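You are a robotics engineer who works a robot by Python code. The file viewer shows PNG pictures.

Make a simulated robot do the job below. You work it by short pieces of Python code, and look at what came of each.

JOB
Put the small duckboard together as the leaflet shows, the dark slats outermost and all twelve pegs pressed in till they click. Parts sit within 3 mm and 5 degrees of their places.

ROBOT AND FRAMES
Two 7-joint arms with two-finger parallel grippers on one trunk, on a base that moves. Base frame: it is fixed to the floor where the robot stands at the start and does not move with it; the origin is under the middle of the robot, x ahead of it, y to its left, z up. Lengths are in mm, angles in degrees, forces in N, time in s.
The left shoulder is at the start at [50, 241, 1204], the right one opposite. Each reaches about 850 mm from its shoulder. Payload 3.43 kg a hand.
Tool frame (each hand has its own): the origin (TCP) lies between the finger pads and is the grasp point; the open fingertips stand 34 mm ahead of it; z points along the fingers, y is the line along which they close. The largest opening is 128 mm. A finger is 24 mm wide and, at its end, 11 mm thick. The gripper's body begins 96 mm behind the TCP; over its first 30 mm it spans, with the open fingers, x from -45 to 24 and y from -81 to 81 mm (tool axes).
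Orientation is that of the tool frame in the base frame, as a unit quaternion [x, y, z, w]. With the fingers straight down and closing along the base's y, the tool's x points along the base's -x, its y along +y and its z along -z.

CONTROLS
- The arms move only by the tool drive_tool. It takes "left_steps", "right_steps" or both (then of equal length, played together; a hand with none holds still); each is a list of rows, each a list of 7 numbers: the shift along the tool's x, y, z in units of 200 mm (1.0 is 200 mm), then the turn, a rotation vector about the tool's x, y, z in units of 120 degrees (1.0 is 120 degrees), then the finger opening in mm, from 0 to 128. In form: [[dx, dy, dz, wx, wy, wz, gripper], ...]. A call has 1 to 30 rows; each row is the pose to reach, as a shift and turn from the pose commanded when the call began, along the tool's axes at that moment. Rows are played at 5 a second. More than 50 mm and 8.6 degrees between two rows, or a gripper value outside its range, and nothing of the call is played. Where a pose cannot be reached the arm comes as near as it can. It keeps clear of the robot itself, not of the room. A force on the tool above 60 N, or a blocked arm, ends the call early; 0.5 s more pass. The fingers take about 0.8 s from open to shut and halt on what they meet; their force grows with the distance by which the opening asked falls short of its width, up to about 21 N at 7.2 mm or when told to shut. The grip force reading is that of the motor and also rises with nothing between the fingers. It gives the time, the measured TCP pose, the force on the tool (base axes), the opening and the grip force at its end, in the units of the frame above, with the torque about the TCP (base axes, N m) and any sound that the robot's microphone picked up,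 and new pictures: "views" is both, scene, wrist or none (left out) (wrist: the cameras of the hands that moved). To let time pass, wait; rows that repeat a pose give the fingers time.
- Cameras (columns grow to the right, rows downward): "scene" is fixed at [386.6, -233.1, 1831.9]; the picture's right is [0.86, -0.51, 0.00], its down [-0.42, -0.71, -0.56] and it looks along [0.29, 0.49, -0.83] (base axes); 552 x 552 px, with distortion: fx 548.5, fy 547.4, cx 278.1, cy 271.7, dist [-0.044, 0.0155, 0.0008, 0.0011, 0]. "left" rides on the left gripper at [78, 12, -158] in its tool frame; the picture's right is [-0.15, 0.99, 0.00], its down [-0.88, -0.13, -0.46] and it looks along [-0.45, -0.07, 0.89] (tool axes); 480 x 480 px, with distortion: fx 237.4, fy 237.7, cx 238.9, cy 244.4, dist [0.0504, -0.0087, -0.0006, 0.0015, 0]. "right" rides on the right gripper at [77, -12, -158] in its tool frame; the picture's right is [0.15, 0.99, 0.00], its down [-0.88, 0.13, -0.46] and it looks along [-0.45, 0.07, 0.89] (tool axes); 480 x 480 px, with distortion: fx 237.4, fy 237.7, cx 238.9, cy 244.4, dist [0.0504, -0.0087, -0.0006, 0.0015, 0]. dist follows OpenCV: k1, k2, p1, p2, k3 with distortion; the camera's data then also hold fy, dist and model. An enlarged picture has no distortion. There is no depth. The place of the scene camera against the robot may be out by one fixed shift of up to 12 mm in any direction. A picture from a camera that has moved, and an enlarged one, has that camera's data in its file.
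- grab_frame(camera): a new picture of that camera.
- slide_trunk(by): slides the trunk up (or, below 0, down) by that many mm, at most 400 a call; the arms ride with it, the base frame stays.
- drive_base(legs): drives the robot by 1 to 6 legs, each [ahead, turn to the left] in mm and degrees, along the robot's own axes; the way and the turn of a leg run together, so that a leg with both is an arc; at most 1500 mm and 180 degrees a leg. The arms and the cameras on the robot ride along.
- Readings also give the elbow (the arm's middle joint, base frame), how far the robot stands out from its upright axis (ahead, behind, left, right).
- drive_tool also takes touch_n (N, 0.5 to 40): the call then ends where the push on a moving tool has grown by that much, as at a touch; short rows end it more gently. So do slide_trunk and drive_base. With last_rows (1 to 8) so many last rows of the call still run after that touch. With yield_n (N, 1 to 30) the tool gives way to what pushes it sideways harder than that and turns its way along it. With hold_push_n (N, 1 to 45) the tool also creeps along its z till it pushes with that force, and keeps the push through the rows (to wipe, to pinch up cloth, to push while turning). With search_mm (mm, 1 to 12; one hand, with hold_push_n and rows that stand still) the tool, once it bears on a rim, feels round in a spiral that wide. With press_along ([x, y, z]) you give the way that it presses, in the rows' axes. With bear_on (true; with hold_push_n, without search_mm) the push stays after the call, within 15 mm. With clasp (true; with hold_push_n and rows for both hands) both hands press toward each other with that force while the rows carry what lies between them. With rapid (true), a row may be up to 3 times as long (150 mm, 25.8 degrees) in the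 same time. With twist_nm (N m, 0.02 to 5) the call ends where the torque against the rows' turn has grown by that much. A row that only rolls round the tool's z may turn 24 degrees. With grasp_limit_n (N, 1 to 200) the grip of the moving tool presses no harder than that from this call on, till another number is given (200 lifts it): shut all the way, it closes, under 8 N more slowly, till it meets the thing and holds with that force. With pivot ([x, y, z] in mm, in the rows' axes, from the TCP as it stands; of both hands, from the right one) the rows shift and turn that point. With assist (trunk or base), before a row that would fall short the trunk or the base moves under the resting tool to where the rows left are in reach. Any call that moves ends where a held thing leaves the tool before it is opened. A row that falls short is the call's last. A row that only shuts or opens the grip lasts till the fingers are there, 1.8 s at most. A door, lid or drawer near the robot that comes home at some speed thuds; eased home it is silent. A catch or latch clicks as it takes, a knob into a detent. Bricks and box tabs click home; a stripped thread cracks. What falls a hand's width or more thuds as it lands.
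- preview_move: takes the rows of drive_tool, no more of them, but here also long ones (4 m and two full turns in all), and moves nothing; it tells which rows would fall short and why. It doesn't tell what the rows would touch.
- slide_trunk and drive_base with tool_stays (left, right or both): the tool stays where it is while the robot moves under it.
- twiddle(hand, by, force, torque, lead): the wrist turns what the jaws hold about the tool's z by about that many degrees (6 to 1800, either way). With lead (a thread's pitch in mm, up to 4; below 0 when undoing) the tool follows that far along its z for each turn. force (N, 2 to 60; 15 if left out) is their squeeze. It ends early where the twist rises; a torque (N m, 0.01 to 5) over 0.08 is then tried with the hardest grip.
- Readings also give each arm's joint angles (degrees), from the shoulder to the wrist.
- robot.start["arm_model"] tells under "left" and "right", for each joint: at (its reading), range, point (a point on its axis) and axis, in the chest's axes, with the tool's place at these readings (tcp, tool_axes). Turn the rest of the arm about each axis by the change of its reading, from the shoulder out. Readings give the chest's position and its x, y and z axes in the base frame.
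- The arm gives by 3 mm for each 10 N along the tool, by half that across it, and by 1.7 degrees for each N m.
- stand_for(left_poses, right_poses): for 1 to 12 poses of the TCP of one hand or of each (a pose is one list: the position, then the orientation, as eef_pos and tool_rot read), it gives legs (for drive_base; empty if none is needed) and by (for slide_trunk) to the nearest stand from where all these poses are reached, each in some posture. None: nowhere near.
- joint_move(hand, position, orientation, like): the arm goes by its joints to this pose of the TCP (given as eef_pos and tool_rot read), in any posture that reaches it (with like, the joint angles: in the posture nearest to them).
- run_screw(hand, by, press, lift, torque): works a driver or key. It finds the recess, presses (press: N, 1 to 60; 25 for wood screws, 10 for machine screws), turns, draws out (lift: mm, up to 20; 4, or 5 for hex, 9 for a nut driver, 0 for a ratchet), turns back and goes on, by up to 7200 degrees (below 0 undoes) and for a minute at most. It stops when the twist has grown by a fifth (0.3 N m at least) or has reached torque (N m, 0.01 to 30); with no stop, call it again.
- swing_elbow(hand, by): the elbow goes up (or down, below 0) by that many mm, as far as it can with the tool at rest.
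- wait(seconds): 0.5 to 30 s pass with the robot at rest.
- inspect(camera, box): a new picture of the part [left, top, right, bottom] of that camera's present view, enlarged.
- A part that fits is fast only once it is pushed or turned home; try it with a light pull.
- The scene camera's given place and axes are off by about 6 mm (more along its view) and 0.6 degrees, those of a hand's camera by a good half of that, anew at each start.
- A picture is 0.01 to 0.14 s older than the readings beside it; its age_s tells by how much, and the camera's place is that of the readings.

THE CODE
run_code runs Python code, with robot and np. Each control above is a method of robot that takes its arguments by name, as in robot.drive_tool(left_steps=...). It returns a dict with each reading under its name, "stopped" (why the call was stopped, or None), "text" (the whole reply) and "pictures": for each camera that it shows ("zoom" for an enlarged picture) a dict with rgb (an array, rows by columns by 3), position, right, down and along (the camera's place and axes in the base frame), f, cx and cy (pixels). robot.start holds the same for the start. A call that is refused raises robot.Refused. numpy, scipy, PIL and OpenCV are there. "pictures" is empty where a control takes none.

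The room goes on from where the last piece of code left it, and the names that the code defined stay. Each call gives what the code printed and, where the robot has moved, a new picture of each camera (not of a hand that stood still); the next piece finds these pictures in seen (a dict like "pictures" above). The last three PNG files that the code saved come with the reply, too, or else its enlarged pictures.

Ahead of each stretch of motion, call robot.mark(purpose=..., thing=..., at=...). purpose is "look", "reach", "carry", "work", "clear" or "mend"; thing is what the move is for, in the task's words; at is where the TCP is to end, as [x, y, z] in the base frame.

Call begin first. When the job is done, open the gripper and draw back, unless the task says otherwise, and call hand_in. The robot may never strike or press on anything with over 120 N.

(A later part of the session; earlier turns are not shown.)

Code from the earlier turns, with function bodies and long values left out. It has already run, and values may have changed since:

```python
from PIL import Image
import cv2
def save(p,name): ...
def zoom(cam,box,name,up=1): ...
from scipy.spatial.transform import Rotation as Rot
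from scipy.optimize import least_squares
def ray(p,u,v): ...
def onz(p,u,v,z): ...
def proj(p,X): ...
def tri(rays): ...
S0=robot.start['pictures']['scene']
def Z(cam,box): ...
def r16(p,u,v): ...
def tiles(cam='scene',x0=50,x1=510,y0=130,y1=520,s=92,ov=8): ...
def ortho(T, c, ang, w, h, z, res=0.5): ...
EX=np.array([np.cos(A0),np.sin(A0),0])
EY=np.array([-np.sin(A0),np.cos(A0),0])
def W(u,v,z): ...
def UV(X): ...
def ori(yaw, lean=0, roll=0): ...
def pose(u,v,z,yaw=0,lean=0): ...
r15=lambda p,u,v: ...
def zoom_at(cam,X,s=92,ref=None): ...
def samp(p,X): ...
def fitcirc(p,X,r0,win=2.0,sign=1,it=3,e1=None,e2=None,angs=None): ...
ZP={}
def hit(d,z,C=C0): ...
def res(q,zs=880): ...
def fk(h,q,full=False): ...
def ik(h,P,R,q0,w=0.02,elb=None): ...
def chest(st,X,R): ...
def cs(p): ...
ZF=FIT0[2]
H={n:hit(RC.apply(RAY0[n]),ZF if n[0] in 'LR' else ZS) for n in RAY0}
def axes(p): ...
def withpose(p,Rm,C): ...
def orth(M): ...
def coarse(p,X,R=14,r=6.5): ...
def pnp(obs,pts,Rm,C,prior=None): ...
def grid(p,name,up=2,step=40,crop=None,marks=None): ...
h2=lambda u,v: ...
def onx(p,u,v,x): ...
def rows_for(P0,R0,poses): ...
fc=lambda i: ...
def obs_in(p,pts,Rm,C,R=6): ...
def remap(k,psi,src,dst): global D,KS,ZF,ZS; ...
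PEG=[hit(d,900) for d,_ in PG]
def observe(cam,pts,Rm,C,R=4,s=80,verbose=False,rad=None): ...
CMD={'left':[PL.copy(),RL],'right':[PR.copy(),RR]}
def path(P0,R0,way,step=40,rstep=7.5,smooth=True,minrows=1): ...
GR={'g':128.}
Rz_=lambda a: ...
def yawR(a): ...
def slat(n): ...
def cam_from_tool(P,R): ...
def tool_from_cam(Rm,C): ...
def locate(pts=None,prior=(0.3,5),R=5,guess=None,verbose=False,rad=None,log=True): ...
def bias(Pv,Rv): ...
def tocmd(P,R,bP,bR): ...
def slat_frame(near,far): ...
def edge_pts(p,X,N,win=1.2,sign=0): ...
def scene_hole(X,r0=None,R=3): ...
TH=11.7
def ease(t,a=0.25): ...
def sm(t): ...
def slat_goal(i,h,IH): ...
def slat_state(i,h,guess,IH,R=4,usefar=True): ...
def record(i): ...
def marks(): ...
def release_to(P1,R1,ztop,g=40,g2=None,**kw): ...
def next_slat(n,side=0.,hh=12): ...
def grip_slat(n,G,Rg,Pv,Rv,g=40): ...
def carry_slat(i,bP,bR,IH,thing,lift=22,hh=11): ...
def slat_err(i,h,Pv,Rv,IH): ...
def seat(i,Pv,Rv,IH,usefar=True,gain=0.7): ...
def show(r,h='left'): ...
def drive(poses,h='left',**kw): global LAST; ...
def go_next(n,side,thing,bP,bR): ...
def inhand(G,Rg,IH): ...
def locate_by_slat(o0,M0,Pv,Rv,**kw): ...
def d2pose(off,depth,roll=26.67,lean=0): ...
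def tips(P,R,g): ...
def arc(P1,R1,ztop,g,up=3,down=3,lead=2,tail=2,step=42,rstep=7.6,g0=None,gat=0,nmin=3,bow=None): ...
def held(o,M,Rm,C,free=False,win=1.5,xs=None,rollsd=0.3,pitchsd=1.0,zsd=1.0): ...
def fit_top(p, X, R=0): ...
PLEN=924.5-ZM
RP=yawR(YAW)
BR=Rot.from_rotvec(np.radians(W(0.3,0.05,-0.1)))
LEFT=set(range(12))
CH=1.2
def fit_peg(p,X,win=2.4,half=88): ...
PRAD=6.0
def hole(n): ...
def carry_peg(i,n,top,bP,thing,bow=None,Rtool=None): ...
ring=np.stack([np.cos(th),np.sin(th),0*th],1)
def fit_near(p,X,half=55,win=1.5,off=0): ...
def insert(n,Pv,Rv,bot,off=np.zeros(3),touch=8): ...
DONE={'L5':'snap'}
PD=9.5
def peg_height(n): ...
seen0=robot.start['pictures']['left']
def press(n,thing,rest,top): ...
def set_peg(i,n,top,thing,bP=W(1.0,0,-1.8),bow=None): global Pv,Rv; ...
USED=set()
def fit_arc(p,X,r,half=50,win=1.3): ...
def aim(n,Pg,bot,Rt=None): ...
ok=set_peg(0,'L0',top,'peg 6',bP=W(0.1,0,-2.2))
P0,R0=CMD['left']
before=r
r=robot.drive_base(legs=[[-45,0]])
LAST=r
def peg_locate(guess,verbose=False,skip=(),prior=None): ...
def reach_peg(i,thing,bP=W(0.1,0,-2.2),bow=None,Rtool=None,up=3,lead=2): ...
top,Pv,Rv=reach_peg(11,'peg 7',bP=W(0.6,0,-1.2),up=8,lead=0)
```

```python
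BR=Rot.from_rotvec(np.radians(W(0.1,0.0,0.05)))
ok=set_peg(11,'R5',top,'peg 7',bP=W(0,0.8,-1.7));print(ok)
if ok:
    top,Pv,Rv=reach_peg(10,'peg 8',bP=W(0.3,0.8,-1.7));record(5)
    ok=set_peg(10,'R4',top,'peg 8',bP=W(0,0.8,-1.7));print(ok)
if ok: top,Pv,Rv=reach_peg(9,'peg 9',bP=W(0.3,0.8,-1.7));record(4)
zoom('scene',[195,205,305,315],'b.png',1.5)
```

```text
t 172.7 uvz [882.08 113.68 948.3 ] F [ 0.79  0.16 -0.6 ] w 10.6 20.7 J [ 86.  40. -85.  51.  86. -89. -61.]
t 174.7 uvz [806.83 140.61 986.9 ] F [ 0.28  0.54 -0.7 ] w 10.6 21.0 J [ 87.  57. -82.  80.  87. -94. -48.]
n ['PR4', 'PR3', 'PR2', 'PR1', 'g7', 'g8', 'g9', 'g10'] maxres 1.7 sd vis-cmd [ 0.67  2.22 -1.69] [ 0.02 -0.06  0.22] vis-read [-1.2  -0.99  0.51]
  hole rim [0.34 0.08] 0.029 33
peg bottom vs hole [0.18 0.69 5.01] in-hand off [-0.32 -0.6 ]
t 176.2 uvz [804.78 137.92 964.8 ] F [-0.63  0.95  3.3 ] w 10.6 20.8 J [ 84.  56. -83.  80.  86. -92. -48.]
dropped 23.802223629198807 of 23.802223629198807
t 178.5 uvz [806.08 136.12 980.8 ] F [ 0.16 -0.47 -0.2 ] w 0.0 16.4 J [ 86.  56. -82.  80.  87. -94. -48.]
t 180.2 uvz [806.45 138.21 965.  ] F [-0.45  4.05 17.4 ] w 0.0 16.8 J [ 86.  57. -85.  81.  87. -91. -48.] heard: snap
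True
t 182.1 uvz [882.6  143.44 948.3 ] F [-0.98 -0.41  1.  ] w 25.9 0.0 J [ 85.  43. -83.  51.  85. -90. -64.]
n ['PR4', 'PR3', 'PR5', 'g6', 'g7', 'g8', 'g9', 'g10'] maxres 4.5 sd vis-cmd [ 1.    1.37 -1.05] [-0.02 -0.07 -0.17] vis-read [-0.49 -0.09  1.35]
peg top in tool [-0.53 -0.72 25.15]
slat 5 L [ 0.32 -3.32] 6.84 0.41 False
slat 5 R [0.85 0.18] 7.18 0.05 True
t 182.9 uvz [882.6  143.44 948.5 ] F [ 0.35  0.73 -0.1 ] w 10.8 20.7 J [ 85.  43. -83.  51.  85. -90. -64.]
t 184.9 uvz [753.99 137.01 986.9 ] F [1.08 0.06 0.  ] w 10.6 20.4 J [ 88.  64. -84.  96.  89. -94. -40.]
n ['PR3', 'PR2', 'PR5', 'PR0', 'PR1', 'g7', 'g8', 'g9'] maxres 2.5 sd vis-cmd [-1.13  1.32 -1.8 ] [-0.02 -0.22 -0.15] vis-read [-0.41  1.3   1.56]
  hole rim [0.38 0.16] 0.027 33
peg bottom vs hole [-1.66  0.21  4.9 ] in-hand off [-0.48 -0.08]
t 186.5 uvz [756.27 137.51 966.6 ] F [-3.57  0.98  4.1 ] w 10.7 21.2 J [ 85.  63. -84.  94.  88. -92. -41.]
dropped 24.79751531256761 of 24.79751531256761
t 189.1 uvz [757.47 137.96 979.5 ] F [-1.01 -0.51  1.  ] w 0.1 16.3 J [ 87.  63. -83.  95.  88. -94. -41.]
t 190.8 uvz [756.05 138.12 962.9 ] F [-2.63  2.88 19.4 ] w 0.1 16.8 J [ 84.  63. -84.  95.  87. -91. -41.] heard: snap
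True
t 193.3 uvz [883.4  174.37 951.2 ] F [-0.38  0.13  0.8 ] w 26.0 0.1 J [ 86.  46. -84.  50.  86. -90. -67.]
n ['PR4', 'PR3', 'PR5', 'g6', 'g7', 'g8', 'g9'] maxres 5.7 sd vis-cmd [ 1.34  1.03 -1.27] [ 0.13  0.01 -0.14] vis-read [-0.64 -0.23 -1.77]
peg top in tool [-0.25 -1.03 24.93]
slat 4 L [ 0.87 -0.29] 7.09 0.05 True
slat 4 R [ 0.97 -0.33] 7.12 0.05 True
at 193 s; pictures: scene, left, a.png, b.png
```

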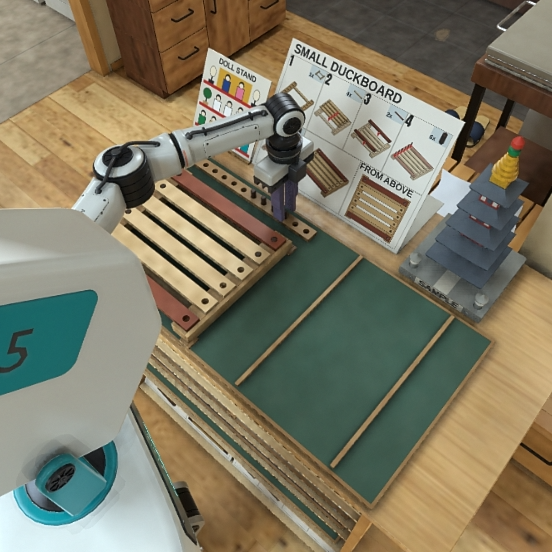

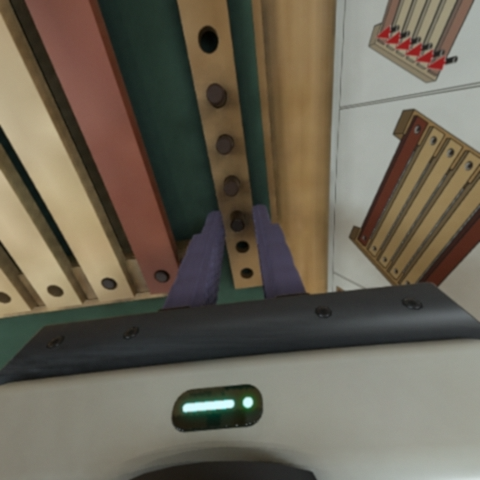

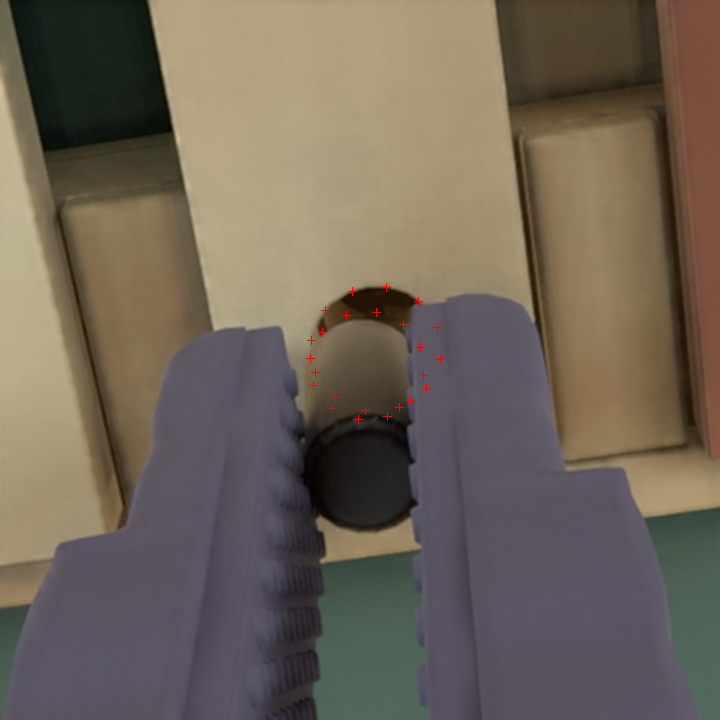

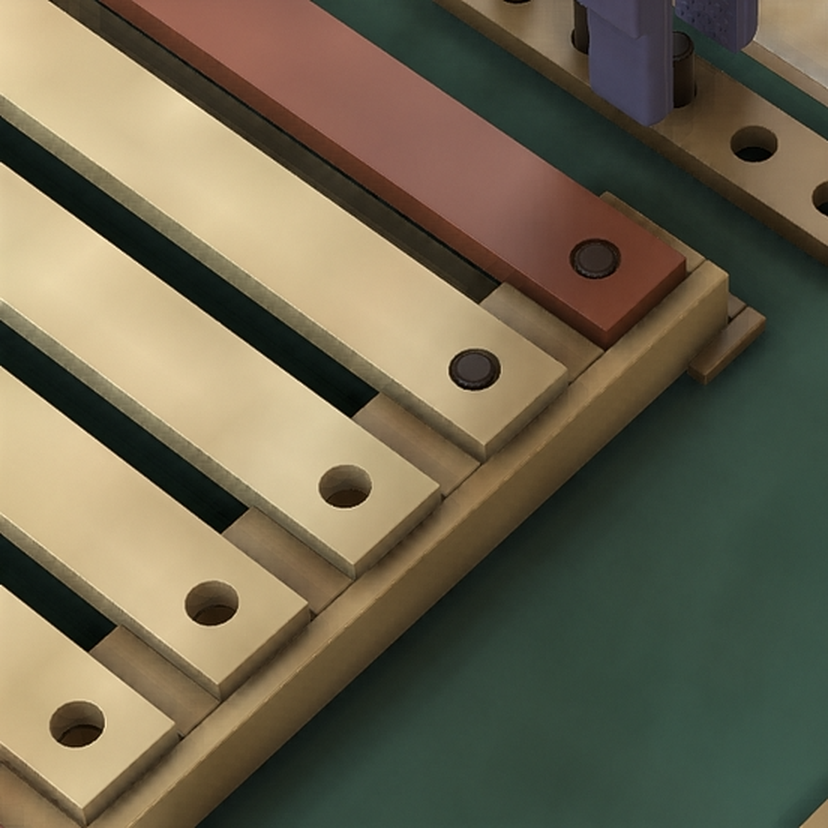

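```python
def shift_of(name,c,z,w=24,h=24):
    a,_=ortho([cs(ZP[name])],c,17.9,w,h,z,0.1);b,_=ortho([cs(zoom_at('scene',np.r_[c[:2],z],92,cs(S0)))],c,17.9,w,h,z,0.1)
    g=lambda im:cv2.GaussianBlur(cv2.cvtColor(im,cv2.COLOR_RGB2GRAY).astype('float32'),(0,0),1.5)
    wm=np.eye(2,3,dtype='float32');cc,wm=cv2.findTransformECC(g(a),g(b),wm,cv2.MOTION_TRANSLATION)
    return np.array([-wm[1,2],-wm[0,2]])*0.1,cc,np.hstack([a,b])
ims=[]
for nm,c in (('R0',H['R0']+W(-24,-27,0)),('R5',H['R5']+W(24,-27,0))):
    d,cc,im=shift_of(nm,c,ZF+5,12,12);print(nm,d,cc);ims.append(shift_of(nm,c,ZF+5,40,40)[2])
Image.fromarray(np.vstack(ims)).save('a.png')
for i in range(6): record(i)
```

```text
R0 [ 0.2  -0.27] 0.956229465016262
R5 [ 0.32 -0.61] 0.9818394076034334
slat 0 L [-2.69  0.37] 7.7 0.39 False
slat 0 R [0.3  0.39] 7.1 0.05 True
slat 1 L [ 1.13 -2.76] 7.79 0.4 False
slat 1 R [0.77 0.4 ] 7.07 0.05 True
slat 2 L [0.77 0.51] 7.06 0.05 True
slat 2 R [-0.15  0.3 ] 7.07 0.05 True
slat 3 L [ 0.25 -0.37] 6.94 0.29 False
slat 3 R [-0.13 -0.35] 7.08 0.04 True
slat 4 L [ 0.87 -0.29] 7.09 0.05 True
slat 4 R [ 0.96 -0.33] 7.12 0.05 True
slat 5 L [ 0.24 -0.12] 6.71 0.17 False
slat 5 R [0.93 0.19] 7.15 0.05 True
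at 193 s; pictures: a.png
```

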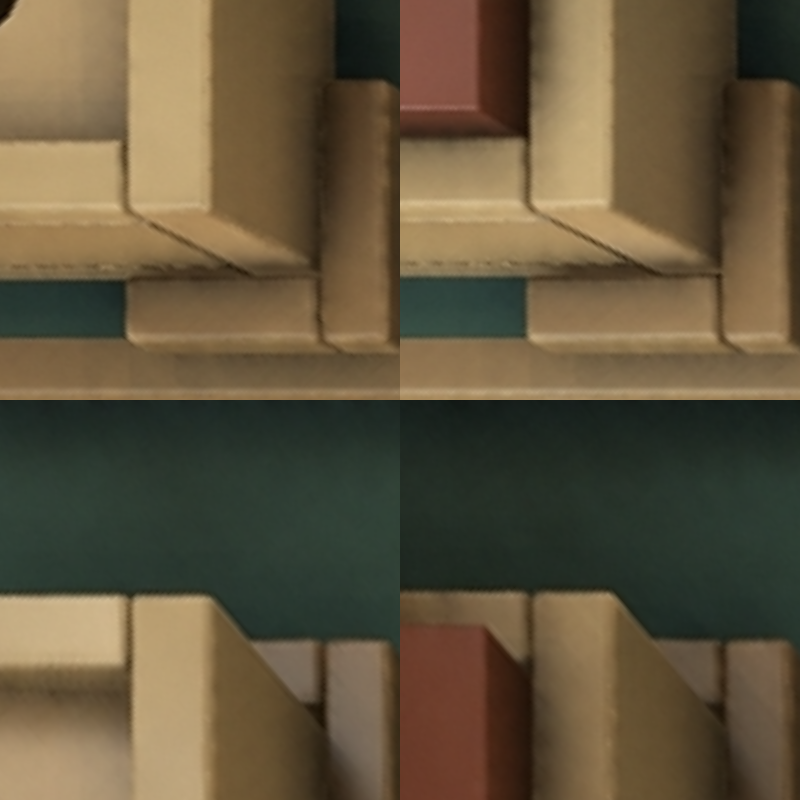

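```python
for i in range(6): H['R%d'%i]=H['R%d'%i]+W(0.25,-0.1,0)
def insert(n,Pv,Rv,bot,off=np.zeros(3),touch=8):
    err=Pv+Rv.apply(bot)+off-hole(n);P0,R0=CMD['left']
    Pxy=P0-0.75*np.array([err[0],err[1],0]);drop=tips(Pv,Rv,12)[:,2].min()-(ZF+TH+1.5)
    hs=[min(1.5,err[2]-2)]+list(np.linspace(err[2],drop,5))
    r=drive([(Pxy-[0,0,hh],R0,0) for hh in hs],touch_n=touch)
    print('dropped %.1f of %.1f'%(P0[2]-CMD['left'][0][2],drop));return r,drop-(P0[2]-CMD['left'][0][2])
ok=set_peg(9,'R3',top,'peg 9',bP=W(-0.2,1.3,-1.7));print(ok)
if ok:
    top,Pv,Rv=reach_peg(8,'peg 10',bP=W(1.0,1.1,-1.4));record(3);record(2)
    ok=set_peg(8,'R2',top,'peg 10',bP=W(-0.2,1.3,-1.7));print(ok)
if ok: top,Pv,Rv=reach_peg(7,'peg 11',bP=W(1.0,1.1,-1.4));record(2);record(1);record(0)
zoom('scene',[175,225,295,345],'b.png',1.5)
```

```text
t 194.0 uvz [882.45 174.37 948.8 ] F [-0.16 -0.16  2.  ] w 10.9 20.6 J [ 85.  46. -84.  51.  86. -90. -67.]
t 196.5 uvz [705.58 136.88 987.9 ] F [-1.58  0.32 -0.1 ] w 10.7 20.9 J [ 84.  69. -80. 108.  89. -95. -34.]
n ['PR4', 'PR2', 'PR5', 'PR0', 'PR1'] maxres 0.9 sd vis-cmd [ 0.08  0.92 -1.55] [ 0.13 -0.07 -0.08] vis-read [-0.31  0.74  0.58]
  hole rim [ 0.1  -0.07] 0.026 34
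peg bottom vs hole [-0.13 -0.88  5.15] in-hand off [-0.42 -0.58]
t 198.0 uvz [706.62 137.48 965.1 ] F [-0.76  0.88  4.8 ] w 10.7 20.6 J [ 82.  69. -81. 108.  87. -92. -34.]
dropped 24.9 of 24.9
t 200.9 uvz [706.56 137.29 979.2 ] F [-0.47  0.79  0.8 ] w 0.0 16.4 J [ 83.  69. -80. 108.  88. -94. -34.]
t 202.6 uvz [706.12 137.23 963.7 ] F [-1.68  2.56 20.2 ] w 0.0 16.5 J [ 81.  70. -80. 108.  87. -92. -34.] heard: snap
True
t 205.1 uvz [882.91 204.57 948.2 ] F [-0.03 -0.09  0.1 ] w 26.1 0.0 J [ 84.  48. -80.  50.  84. -91. -71.]
n ['g6', 'g7', 'g8'] maxres 2.4 sd vis-cmd [1.45 0.72 0.37] [ 0.05  0.03 -0.09] vis-read [-0.51 -0.19  2.57]
peg top in tool [ 0.4  -0.44 26.27]
slat 3 L [ 0.23 -0.17] 7.09 0.05 True
slat 3 R [ 0.19 -0.25] 7.12 0.05 True
slat 2 L [0.73 0.57] 7.08 0.05 True
slat 2 R [-0.24  0.42] 7.08 0.05 True
t 205.9 uvz [882.94 204.66 948.4 ] F [-0.09 -0.28  0.5 ] w 11.0 20.8 J [ 84.  48. -80.  50.  84. -91. -71.]
t 208.6 uvz [657.1 137.2 988.9] F [0.85 0.03 0.  ] w 10.6 20.9 J [ 82.  75. -78. 120.  90. -95. -27.]
n ['PR4', 'PR3', 'PR5', 'PR0', 'PR1'] maxres 2.0 sd vis-cmd [ 0.21  0.74 -2.7 ] [ 0.09 -0.09 -0.12] vis-read [-1.58  0.37 -0.22]
  hole rim [ 0.11 -0.02] 0.03 34
peg bottom vs hole [-0.08 -0.81  4.  ] in-hand off [-0.5  -0.25]
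t 210.3 uvz [657.04 138.59 964.3 ] F [-0.76 -0.06  5.1 ] w 10.6 21.0 J [ 80.  75. -80. 120.  88. -91. -28.]
dropped 25.1 of 25.1
t 212.6 uvz [657.1  138.15 978.9 ] F [ 0.03 -0.54 -0.3 ] w 0.0 16.1 J [ 81.  75. -78. 120.  89. -94. -28.]
t 214.9 uvz [658.71 137.3  963.7 ] F [ 0.79 -0.16  3.9 ] w 0.0 16.9 J [ 79.  75. -79. 119.  87. -92. -28.] heard: snap stopped in row 7 (left hand): the force on the tool changed by as much as was asked; the commanded pose now lies on the row's line, as far along as the tool got
True
t 217.8 uvz [882.76 237.08 951.  ] F [-0.32 -0.   -0.7 ] w 26.1 0.0 J [ 82.  50. -77.  48.  82. -91. -75.]
n ['g6', 'g7'] maxres 1.1 sd vis-cmd [0.82 2.43 1.79] [ 0.05  0.03 -0.07] vis-read [-0.77 -0.03  1.19]
peg top in tool [-1.3   0.21 27.69]
slat 2 L [0.74 0.57] 7.08 0.05 True
slat 2 R [0.03 0.46] 7.12 0.05 True
slat 1 L [0.55 0.41] 7.1 0.05 True
slat 1 R [0.54 0.45] 7.07 0.05 True
slat 0 L [-1.47 -2.45] 6.63 0.43 False
slat 0 R [0.04 0.49] 7.09 0.05 True
at 218 s; pictures: scene, left, a.png, b.png
```

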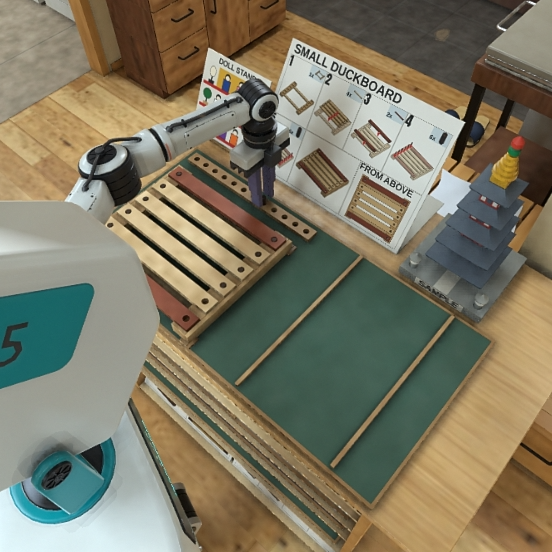

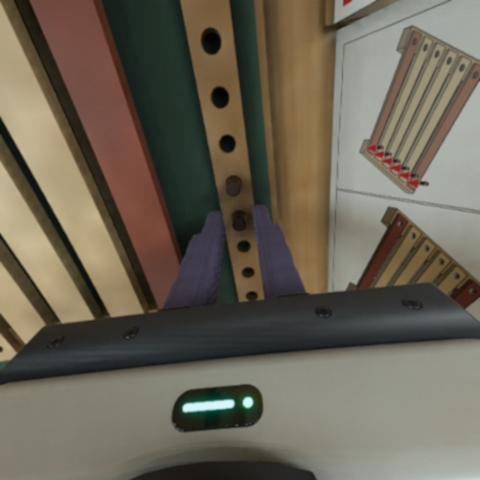

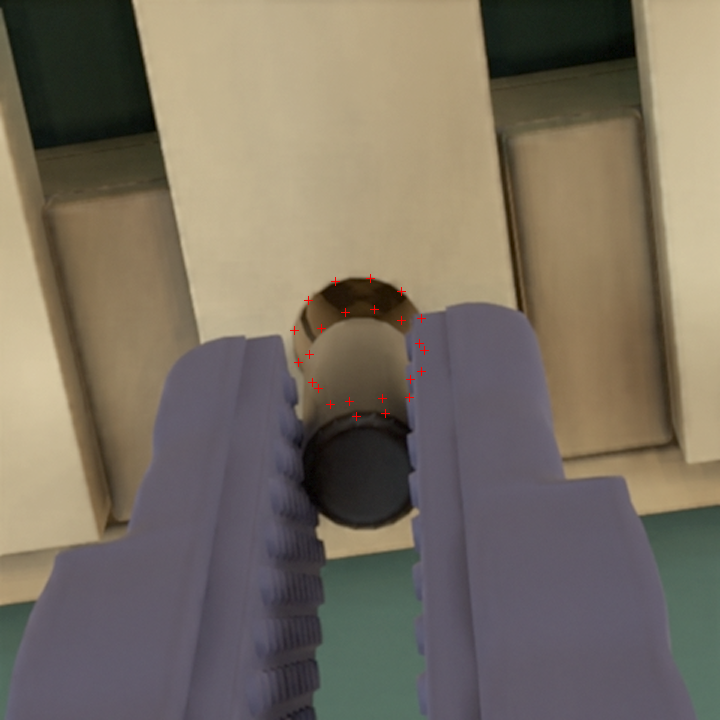

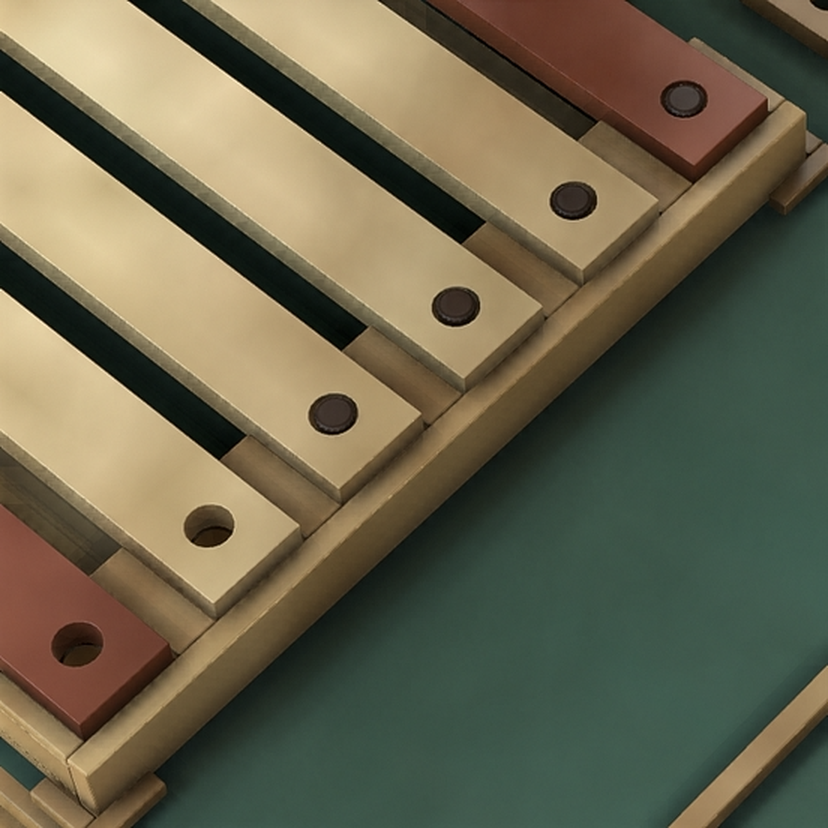

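```python
CMD['left'][0]=CMD['left'][0]+[0,0,2.3]+EY*1.0
def carry_peg(i,n,top,bP,thing,bow=None,Rtool=None):
    P0,R0=CMD['left'];sink=max(0,top[2]-25.5) if top[2]>26.5 else 0
    Pc=P0+R0.apply([0,np.clip(top[1],-2,2),sink]);top[2]-=sink*0.8
    robot.mark(purpose='reach',thing=thing,at=list(Pc))
    r=drive(([(Pc,R0,20)] if sink else [])+[(Pc,R0,0)]);LEFT.discard(i)
    assert 9.5<r['left_width']<13
    bot=np.array([top[0],0,top[2]+PLEN]);Rt=Rtool or RP
    Pg=hole(n)+[0,0,5]-Rt.apply(bot);P1,R1=tocmd(Pg,Rt,bP,BR)
    poses=arc(P1,R1,P1[2]+10,0,up=4,down=3,lead=3,tail=1,nmin=4,bow=bow)
    t=robot.preview_move(left_steps=rows_for(*CMD['left'],poses))['text'];assert t.startswith('every'),t
    robot.mark(purpose='carry',thing=thing,at=list(P1-[0,0,24]))
    r=drive(poses);assert not r['stopped']
    return Pg,bot
ok=set_peg(7,'R1',top,'peg 11',bP=W(0,1.0,-2.0));print(ok)
if ok:
    if LAST['stopped']: CMD['left'][0]=CMD['left'][0]+[0,0,1.5]
    top,Pv,Rv=reach_peg(6,'peg 12',bP=W(1.0,1.1,-1.0));record(1);record(0)
zoom('scene',[175,225,295,345],'b.png',1.5)
```

```text
t 218.7 uvz [882.92 235.65 948.9 ] F [-0.35 -0.1   0.2 ] w 10.9 20.8 J [ 82.  50. -77.  48.  82. -91. -75.]
t 221.8 uvz [605.43 136.47 987.9 ] F [ 0.03  0.41 -0.4 ] w 10.9 20.5 J [ 78.  79. -74. 130.  91. -95. -21.]
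n ['PR4', 'PR3', 'PR2', 'PR5', 'PR0'] maxres 0.7 sd vis-cmd [ 0.23 -1.77 -2.81] [ 0.15 -0.15 -0.01] vis-read [0.28 1.06 0.63]
  hole rim [ 0.09 -0.11] 0.029 34
peg bottom vs hole [-0.06 -2.45  4.19] in-hand off [-0.37  0.19]
t 223.5 uvz [607.04 140.68 964.4 ] F [-1.61 -1.36  3.3 ] w 10.9 20.7 J [ 75.  80. -75. 130.  88. -91. -22.]
dropped 24.9 of 24.9
t 225.7 uvz [606.47 141.82 978.1 ] F [-0.54 -0.35 -0.1 ] w 0.0 16.6 J [ 76.  80. -74. 131.  90. -93. -22.]
t 227.8 uvz [607.61 141.44 963.1 ] F [0.32 0.32 4.9 ] w 0.0 16.6 J [ 74.  80. -75. 130.  88. -91. -22.] heard: snap stopped in row 7 (left hand): the force on the tool changed by as much as was asked; the commanded pose now lies on the row's line, as far along as the tool got
True
t 231.2 uvz [882.14 266.9  949.8 ] F [ 0.09 -0.03  0.6 ] w 26.2 0.1 J [ 80.  51. -73.  44.  79. -92. -80.]
n ['g6'] maxres 0.5 sd vis-cmd [0.53 1.01 0.17] [0.09 0.02 0.05] vis-read [-0.08 -0.14  0.37]
peg top in tool [ 0.1   0.47 25.67]
slat 1 L [0.6  0.57] 7.09 0.05 True
slat 1 R [0.64 0.68] 7.1 0.05 True
slat 0 L [ 0.59 -3.01] 6.77 0.34 False
slat 0 R [0.16 0.42] 7.1 0.05 True
at 231 s; pictures: scene, left, a.png, b.png
```

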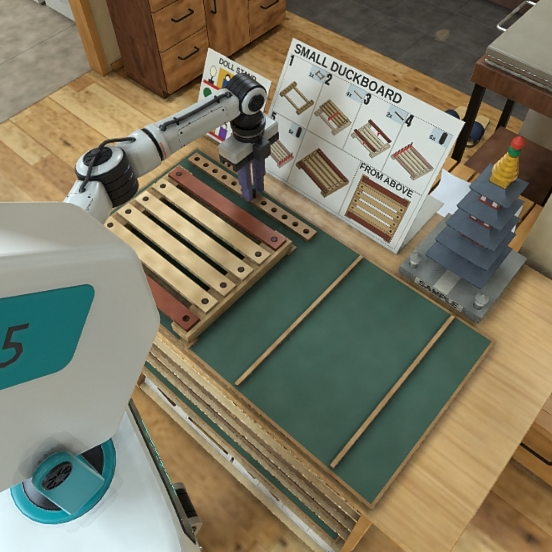

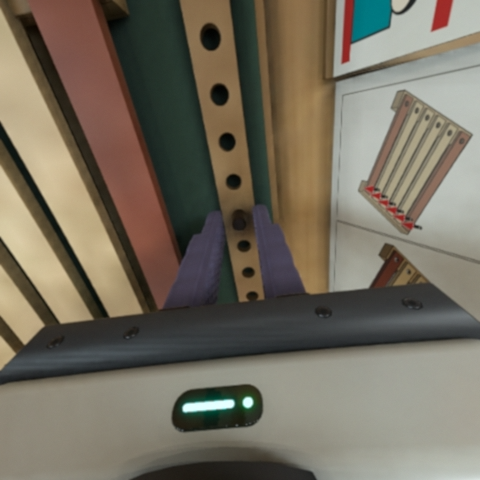

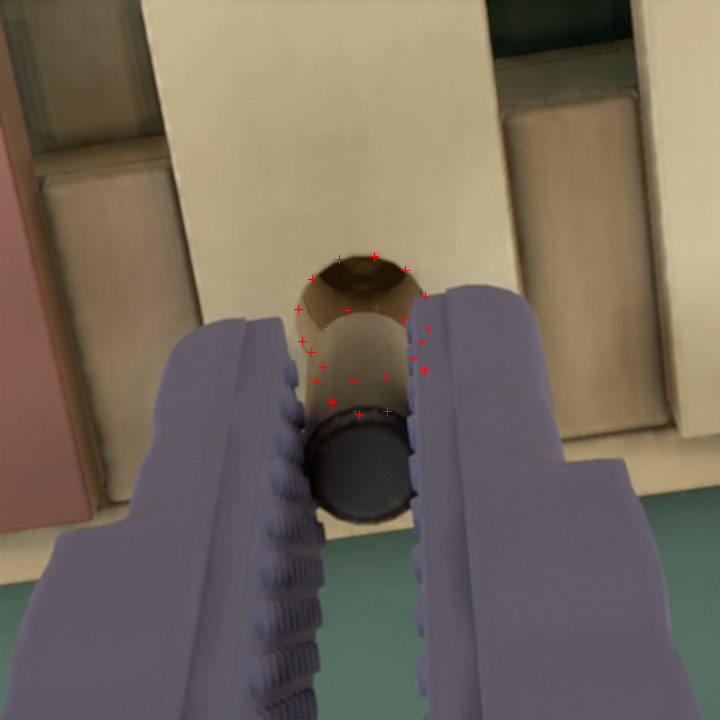

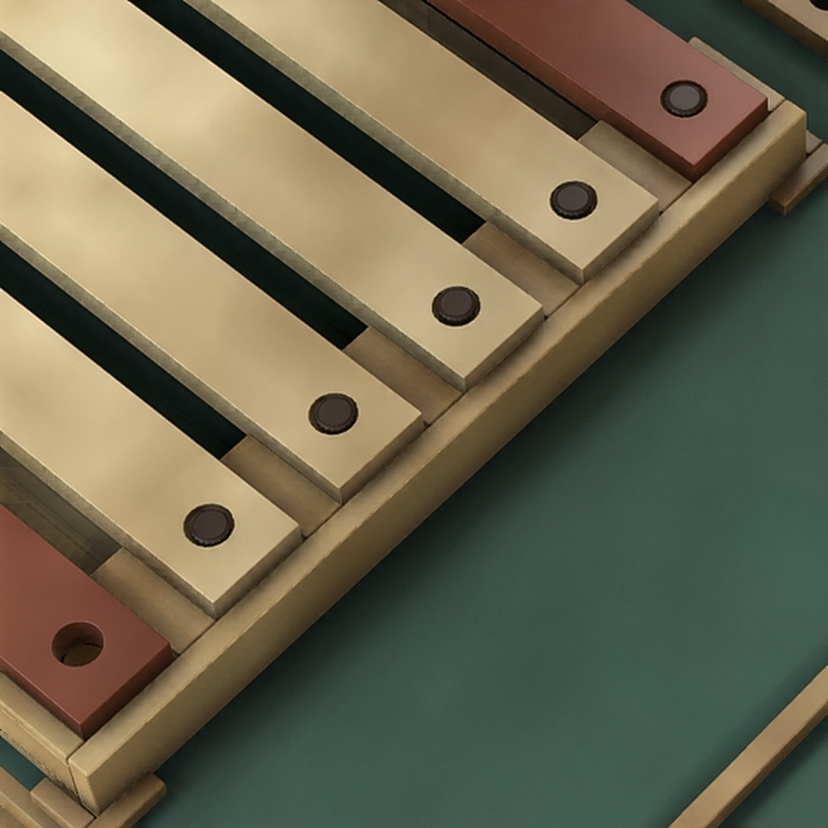

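```python
X=hole('R0')
t=robot.preview_move(left_steps=rows_for(*CMD['left'],[(CMD['left'][0]+[0,0,50],RP,0),(X+[0,0,70],RP,0),(X+[0,0,28],RP,0)]))['text'];print(t,LAST['chest position'])
assert t.startswith('every')
ok=set_peg(6,'R0',top,'peg 12',bP=W(0,-0.8,-2.0));print(ok,DONE)
zoom('scene',[140,255,260,375],'b.png',1.5)
```

```text
every row is in reach [200.1, -0.3, 1208.6]
t 232.0 uvz [881.8  266.17 949.  ] F [ 0.7   0.19 -0.4 ] w 10.6 20.7 J [ 80.  51. -73.  44.  79. -92. -80.]
t 235.7 uvz [556.63 139.01 988.9 ] F [ 0.44  0.38 -0.5 ] w 10.6 21.0 J [ 72.  84. -68. 141.  92. -94. -15.]
n ['PR4', 'PR3', 'PR2', 'PR1'] maxres 1.1 sd vis-cmd [ 0.78 -0.42 -2.14] [ 0.12 -0.09 -0.15] vis-read [-0.57  0.58  0.04]
  hole rim [0.11 0.15] 0.033 34
peg bottom vs hole [ 0.51 -0.17  4.86] in-hand off [-0.28 -0.46]
t 237.3 uvz [556.89 139.45 964.3 ] F [-0.38  1.07  3.6 ] w 10.6 20.8 J [ 69.  84. -70. 141.  87. -91. -16.]
dropped 25.3 of 25.3
t 239.4 uvz [556.03 138.78 978.5 ] F [0.44 0.06 0.2 ] w 0.1 16.2 J [ 70.  84. -69. 141.  90. -93. -16.]
t 241.6 uvz [556.41 138.97 963.2 ] F [ 0.63 -1.26  3.2 ] w 0.1 16.1 J [ 68.  84. -70. 141.  87. -90. -16.] heard: snap stopped in row 7 (left hand): the force on the tool changed by as much as was asked; the commanded pose now lies on the row's line, as far along as the tool got
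True {'L5': 'snap', 'L4': 'snap', 'L3': 'snap', 'L2': 'snap', 'L1': 'snap', 'L0': 'snap', 'R5': 'snap', 'R4': 'snap', 'R3': 'snap', 'R2': 'snap', 'R1': 'snap', 'R0': 'snap'}
at 242 s; pictures: scene, left, a.png, b.png
```

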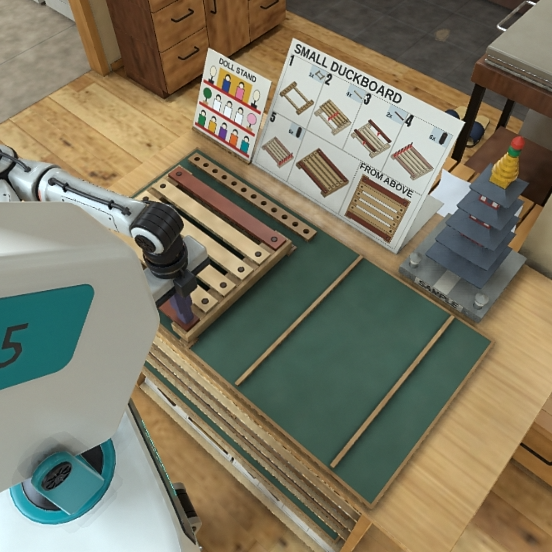

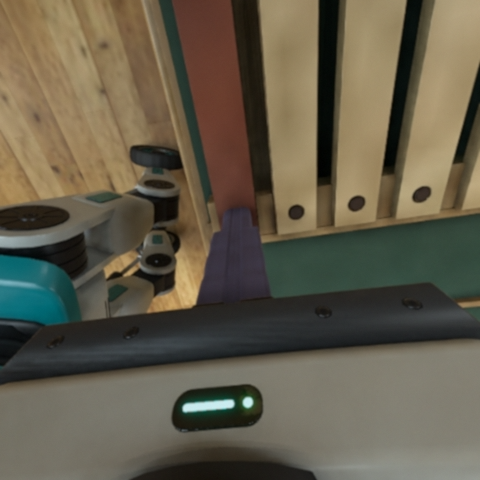

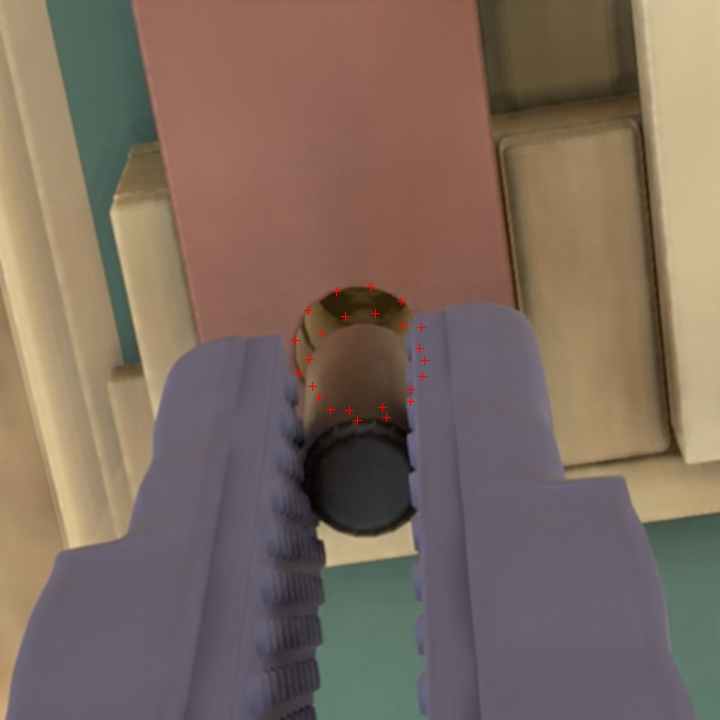

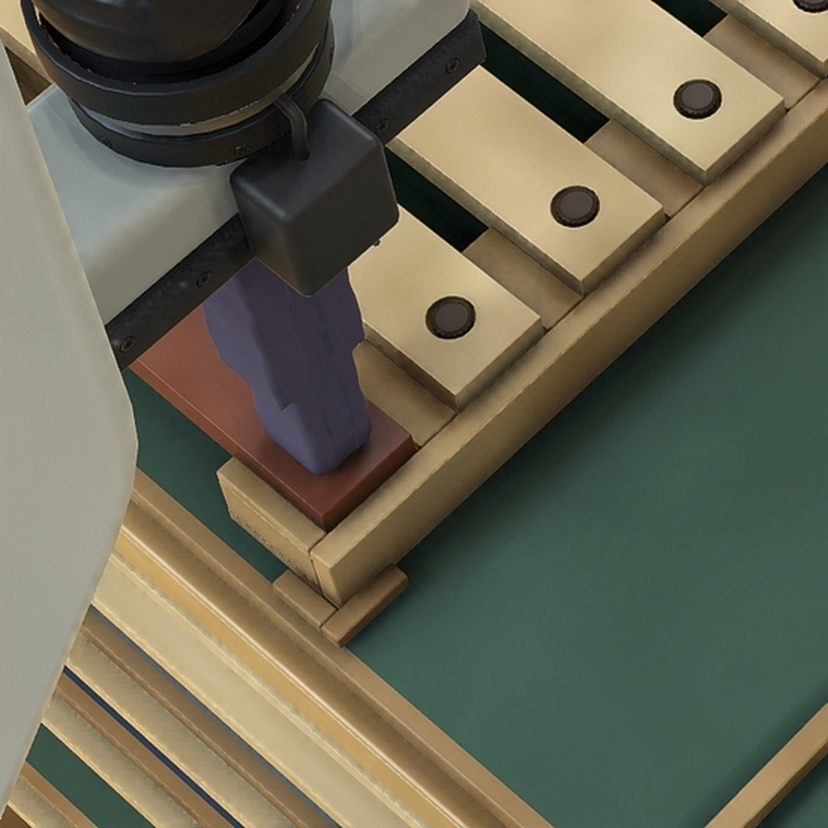

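```python
P1=W(610,350,1140);P0,R0=CMD['left']
poses=[]
N=10
for i in range(1,N+1):
    w=float(ease((i-2)/(N-2)));z=P0[2]+(P1[2]-P0[2])*float(ease(i/N))
    poses.append((np.r_[P0[:2]+(P1[:2]-P0[:2])*w,z],R0,0 if i<2 else 128))
t=robot.preview_move(left_steps=rows_for(*CMD['left'],poses))['text'];print(t);assert t.startswith('every')
robot.mark(purpose='clear',thing='finished duckboard',at=list(P1))
r=drive(poses)
for i in range(6): record(i)
Pv,Rv=peg_locate((P1,RP))
Rm,C=cam_from_tool(Pv,Rv);base=withpose(robot.grab_frame(camera='left')['pictures']['left'],Rm,C)
rowsS=[];rowsH=[]
for sd_ in 'LR':
    a_=[];b_=[]
    for i in range(6):
        X=H[sd_+str(i)]+[0,0,TH]
        ps=cs(zoom_at('scene',X,92,cs(S0)));a_.append(ortho([ps],X,17.9,22,22,X[2],0.11)[0])
        ph=withpose(zoom_at('left',X,80,base),Rm,C);b_.append(ortho([ph],X,17.9,22,22,X[2],0.11)[0])
    rowsS.append(np.hstack(a_));rowsH.append(np.hstack(b_))
im=np.vstack(rowsS+rowsH);Image.fromarray((255*(im/255.)**0.7).astype('uint8')).save('a.png')
zoom('left',[90,60,400,370],'b.png',1.8);zoom('scene',[80,130,320,370],'c.png',1.6)
```

```text
every row is in reach
t 243.9 uvz [ 608.49  349.39 1142.8 ] F [ 0.41 -0.98 -0.5 ] w 127.7 0.1 J [  70.  104.  -42.  107.  104. -116.  -63.]
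slat 0 L [-2.78  3.11] 6.76 0.33 False
slat 0 R [0.21 0.43] 7.11 0.05 True
slat 1 L [0.61 0.59] 7.09 0.05 True
slat 1 R [0.66 0.68] 7.1 0.05 True
slat 2 L [0.8 0.6] 7.08 0.05 True
slat 2 R [0.15 0.47] 7.12 0.05 True
slat 3 L [ 0.31 -0.12] 7.09 0.05 True
slat 3 R [ 0.32 -0.2 ] 7.12 0.05 True
slat 4 L [ 0.95 -0.23] 7.1 0.05 True
slat 4 R [ 0.91 -0.18] 7.1 0.05 True
slat 5 L [0.47 0.38] 7.11 0.05 True
slat 5 R [0.92 0.37] 7.16 0.05 True
n ['PL4', 'PR4', 'PR3', 'PL3', 'PR2', 'PL2', 'PL1', 'PL5', 'PR0', 'PR1'] maxres 0.7 sd vis-cmd [-1.31  0.46  2.61] [0.14 0.08 0.21] vis-read [ 0.2   1.07 -0.19]
at 244 s; pictures: scene, left, a.png, b.png, c.png
```

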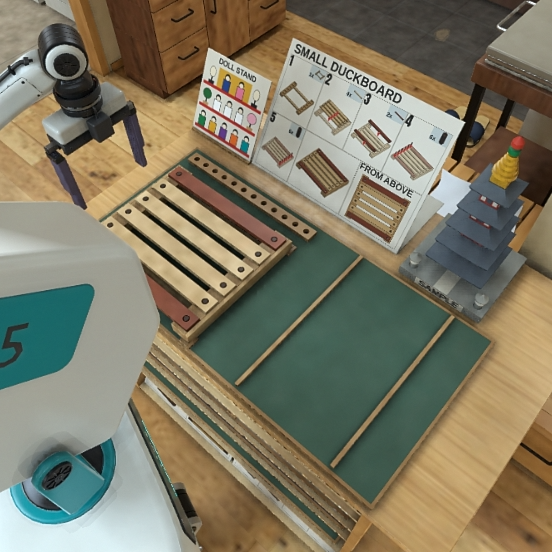

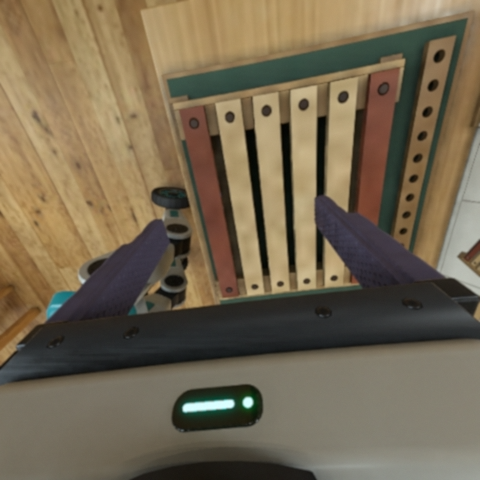

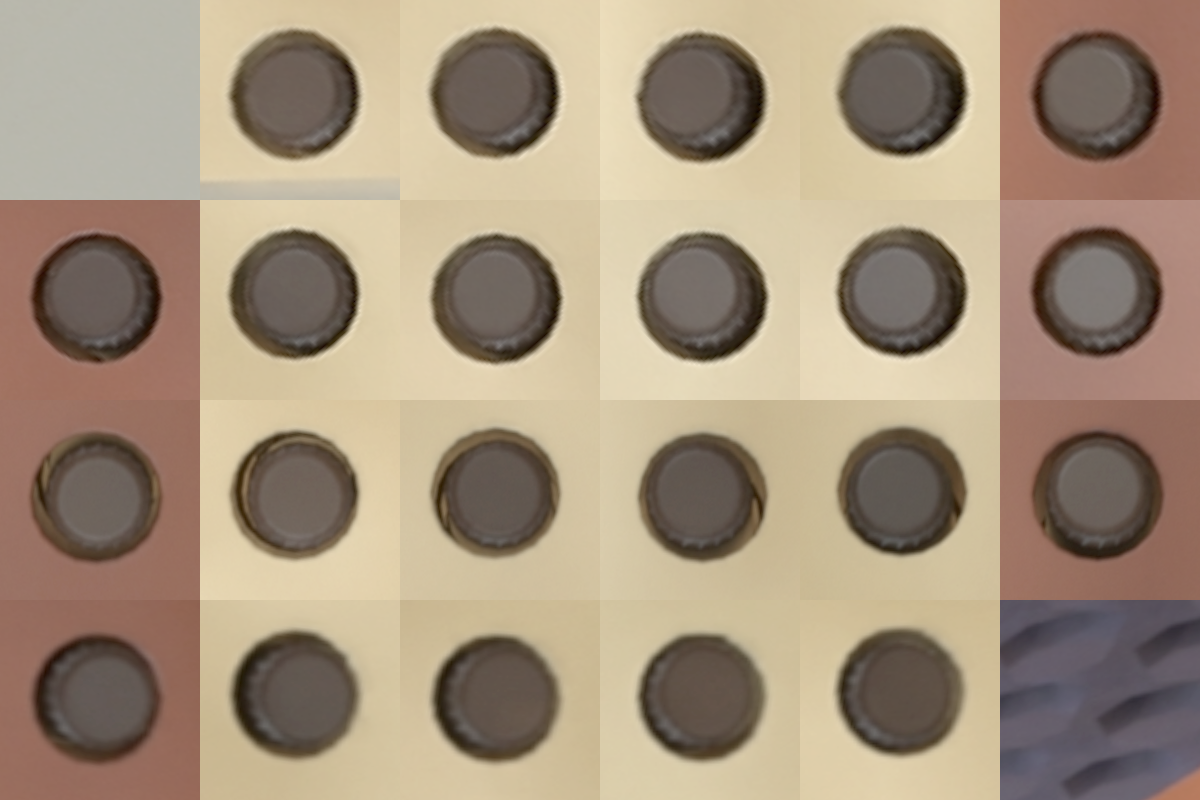

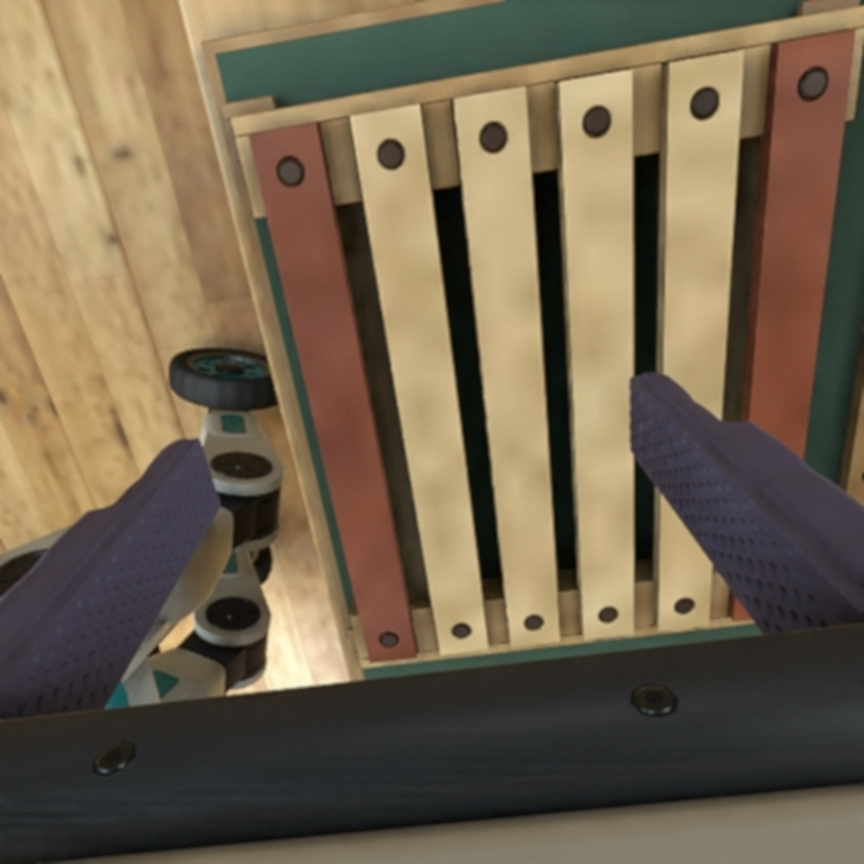

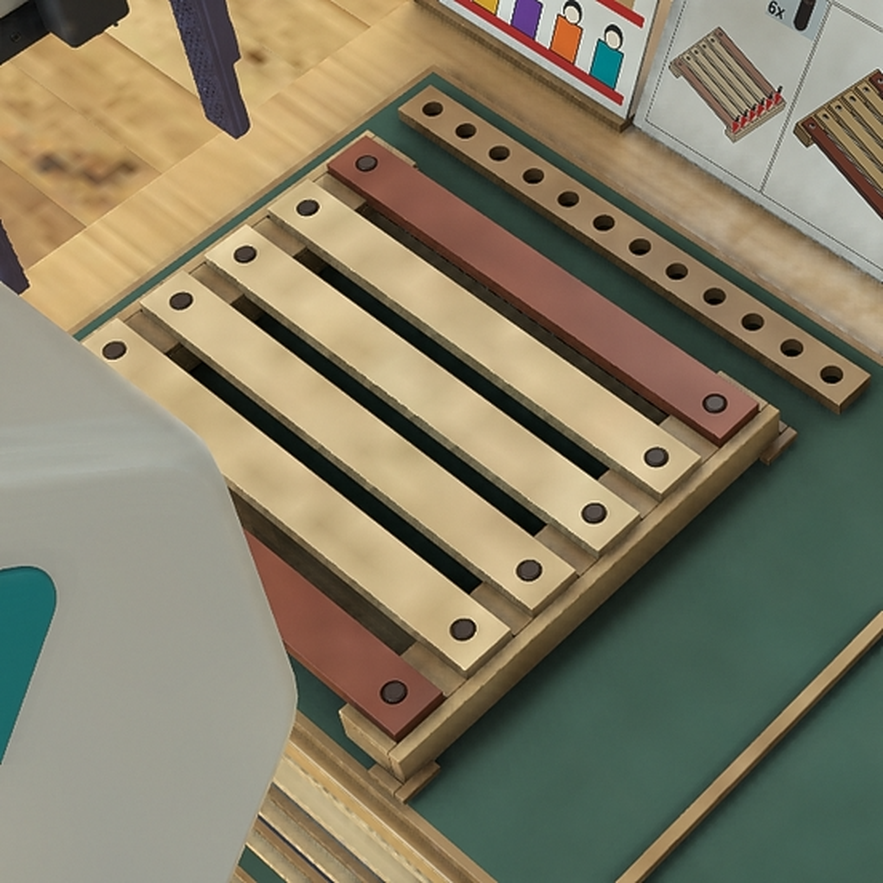

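Request:
hand_in()

```text
Handed in.
```

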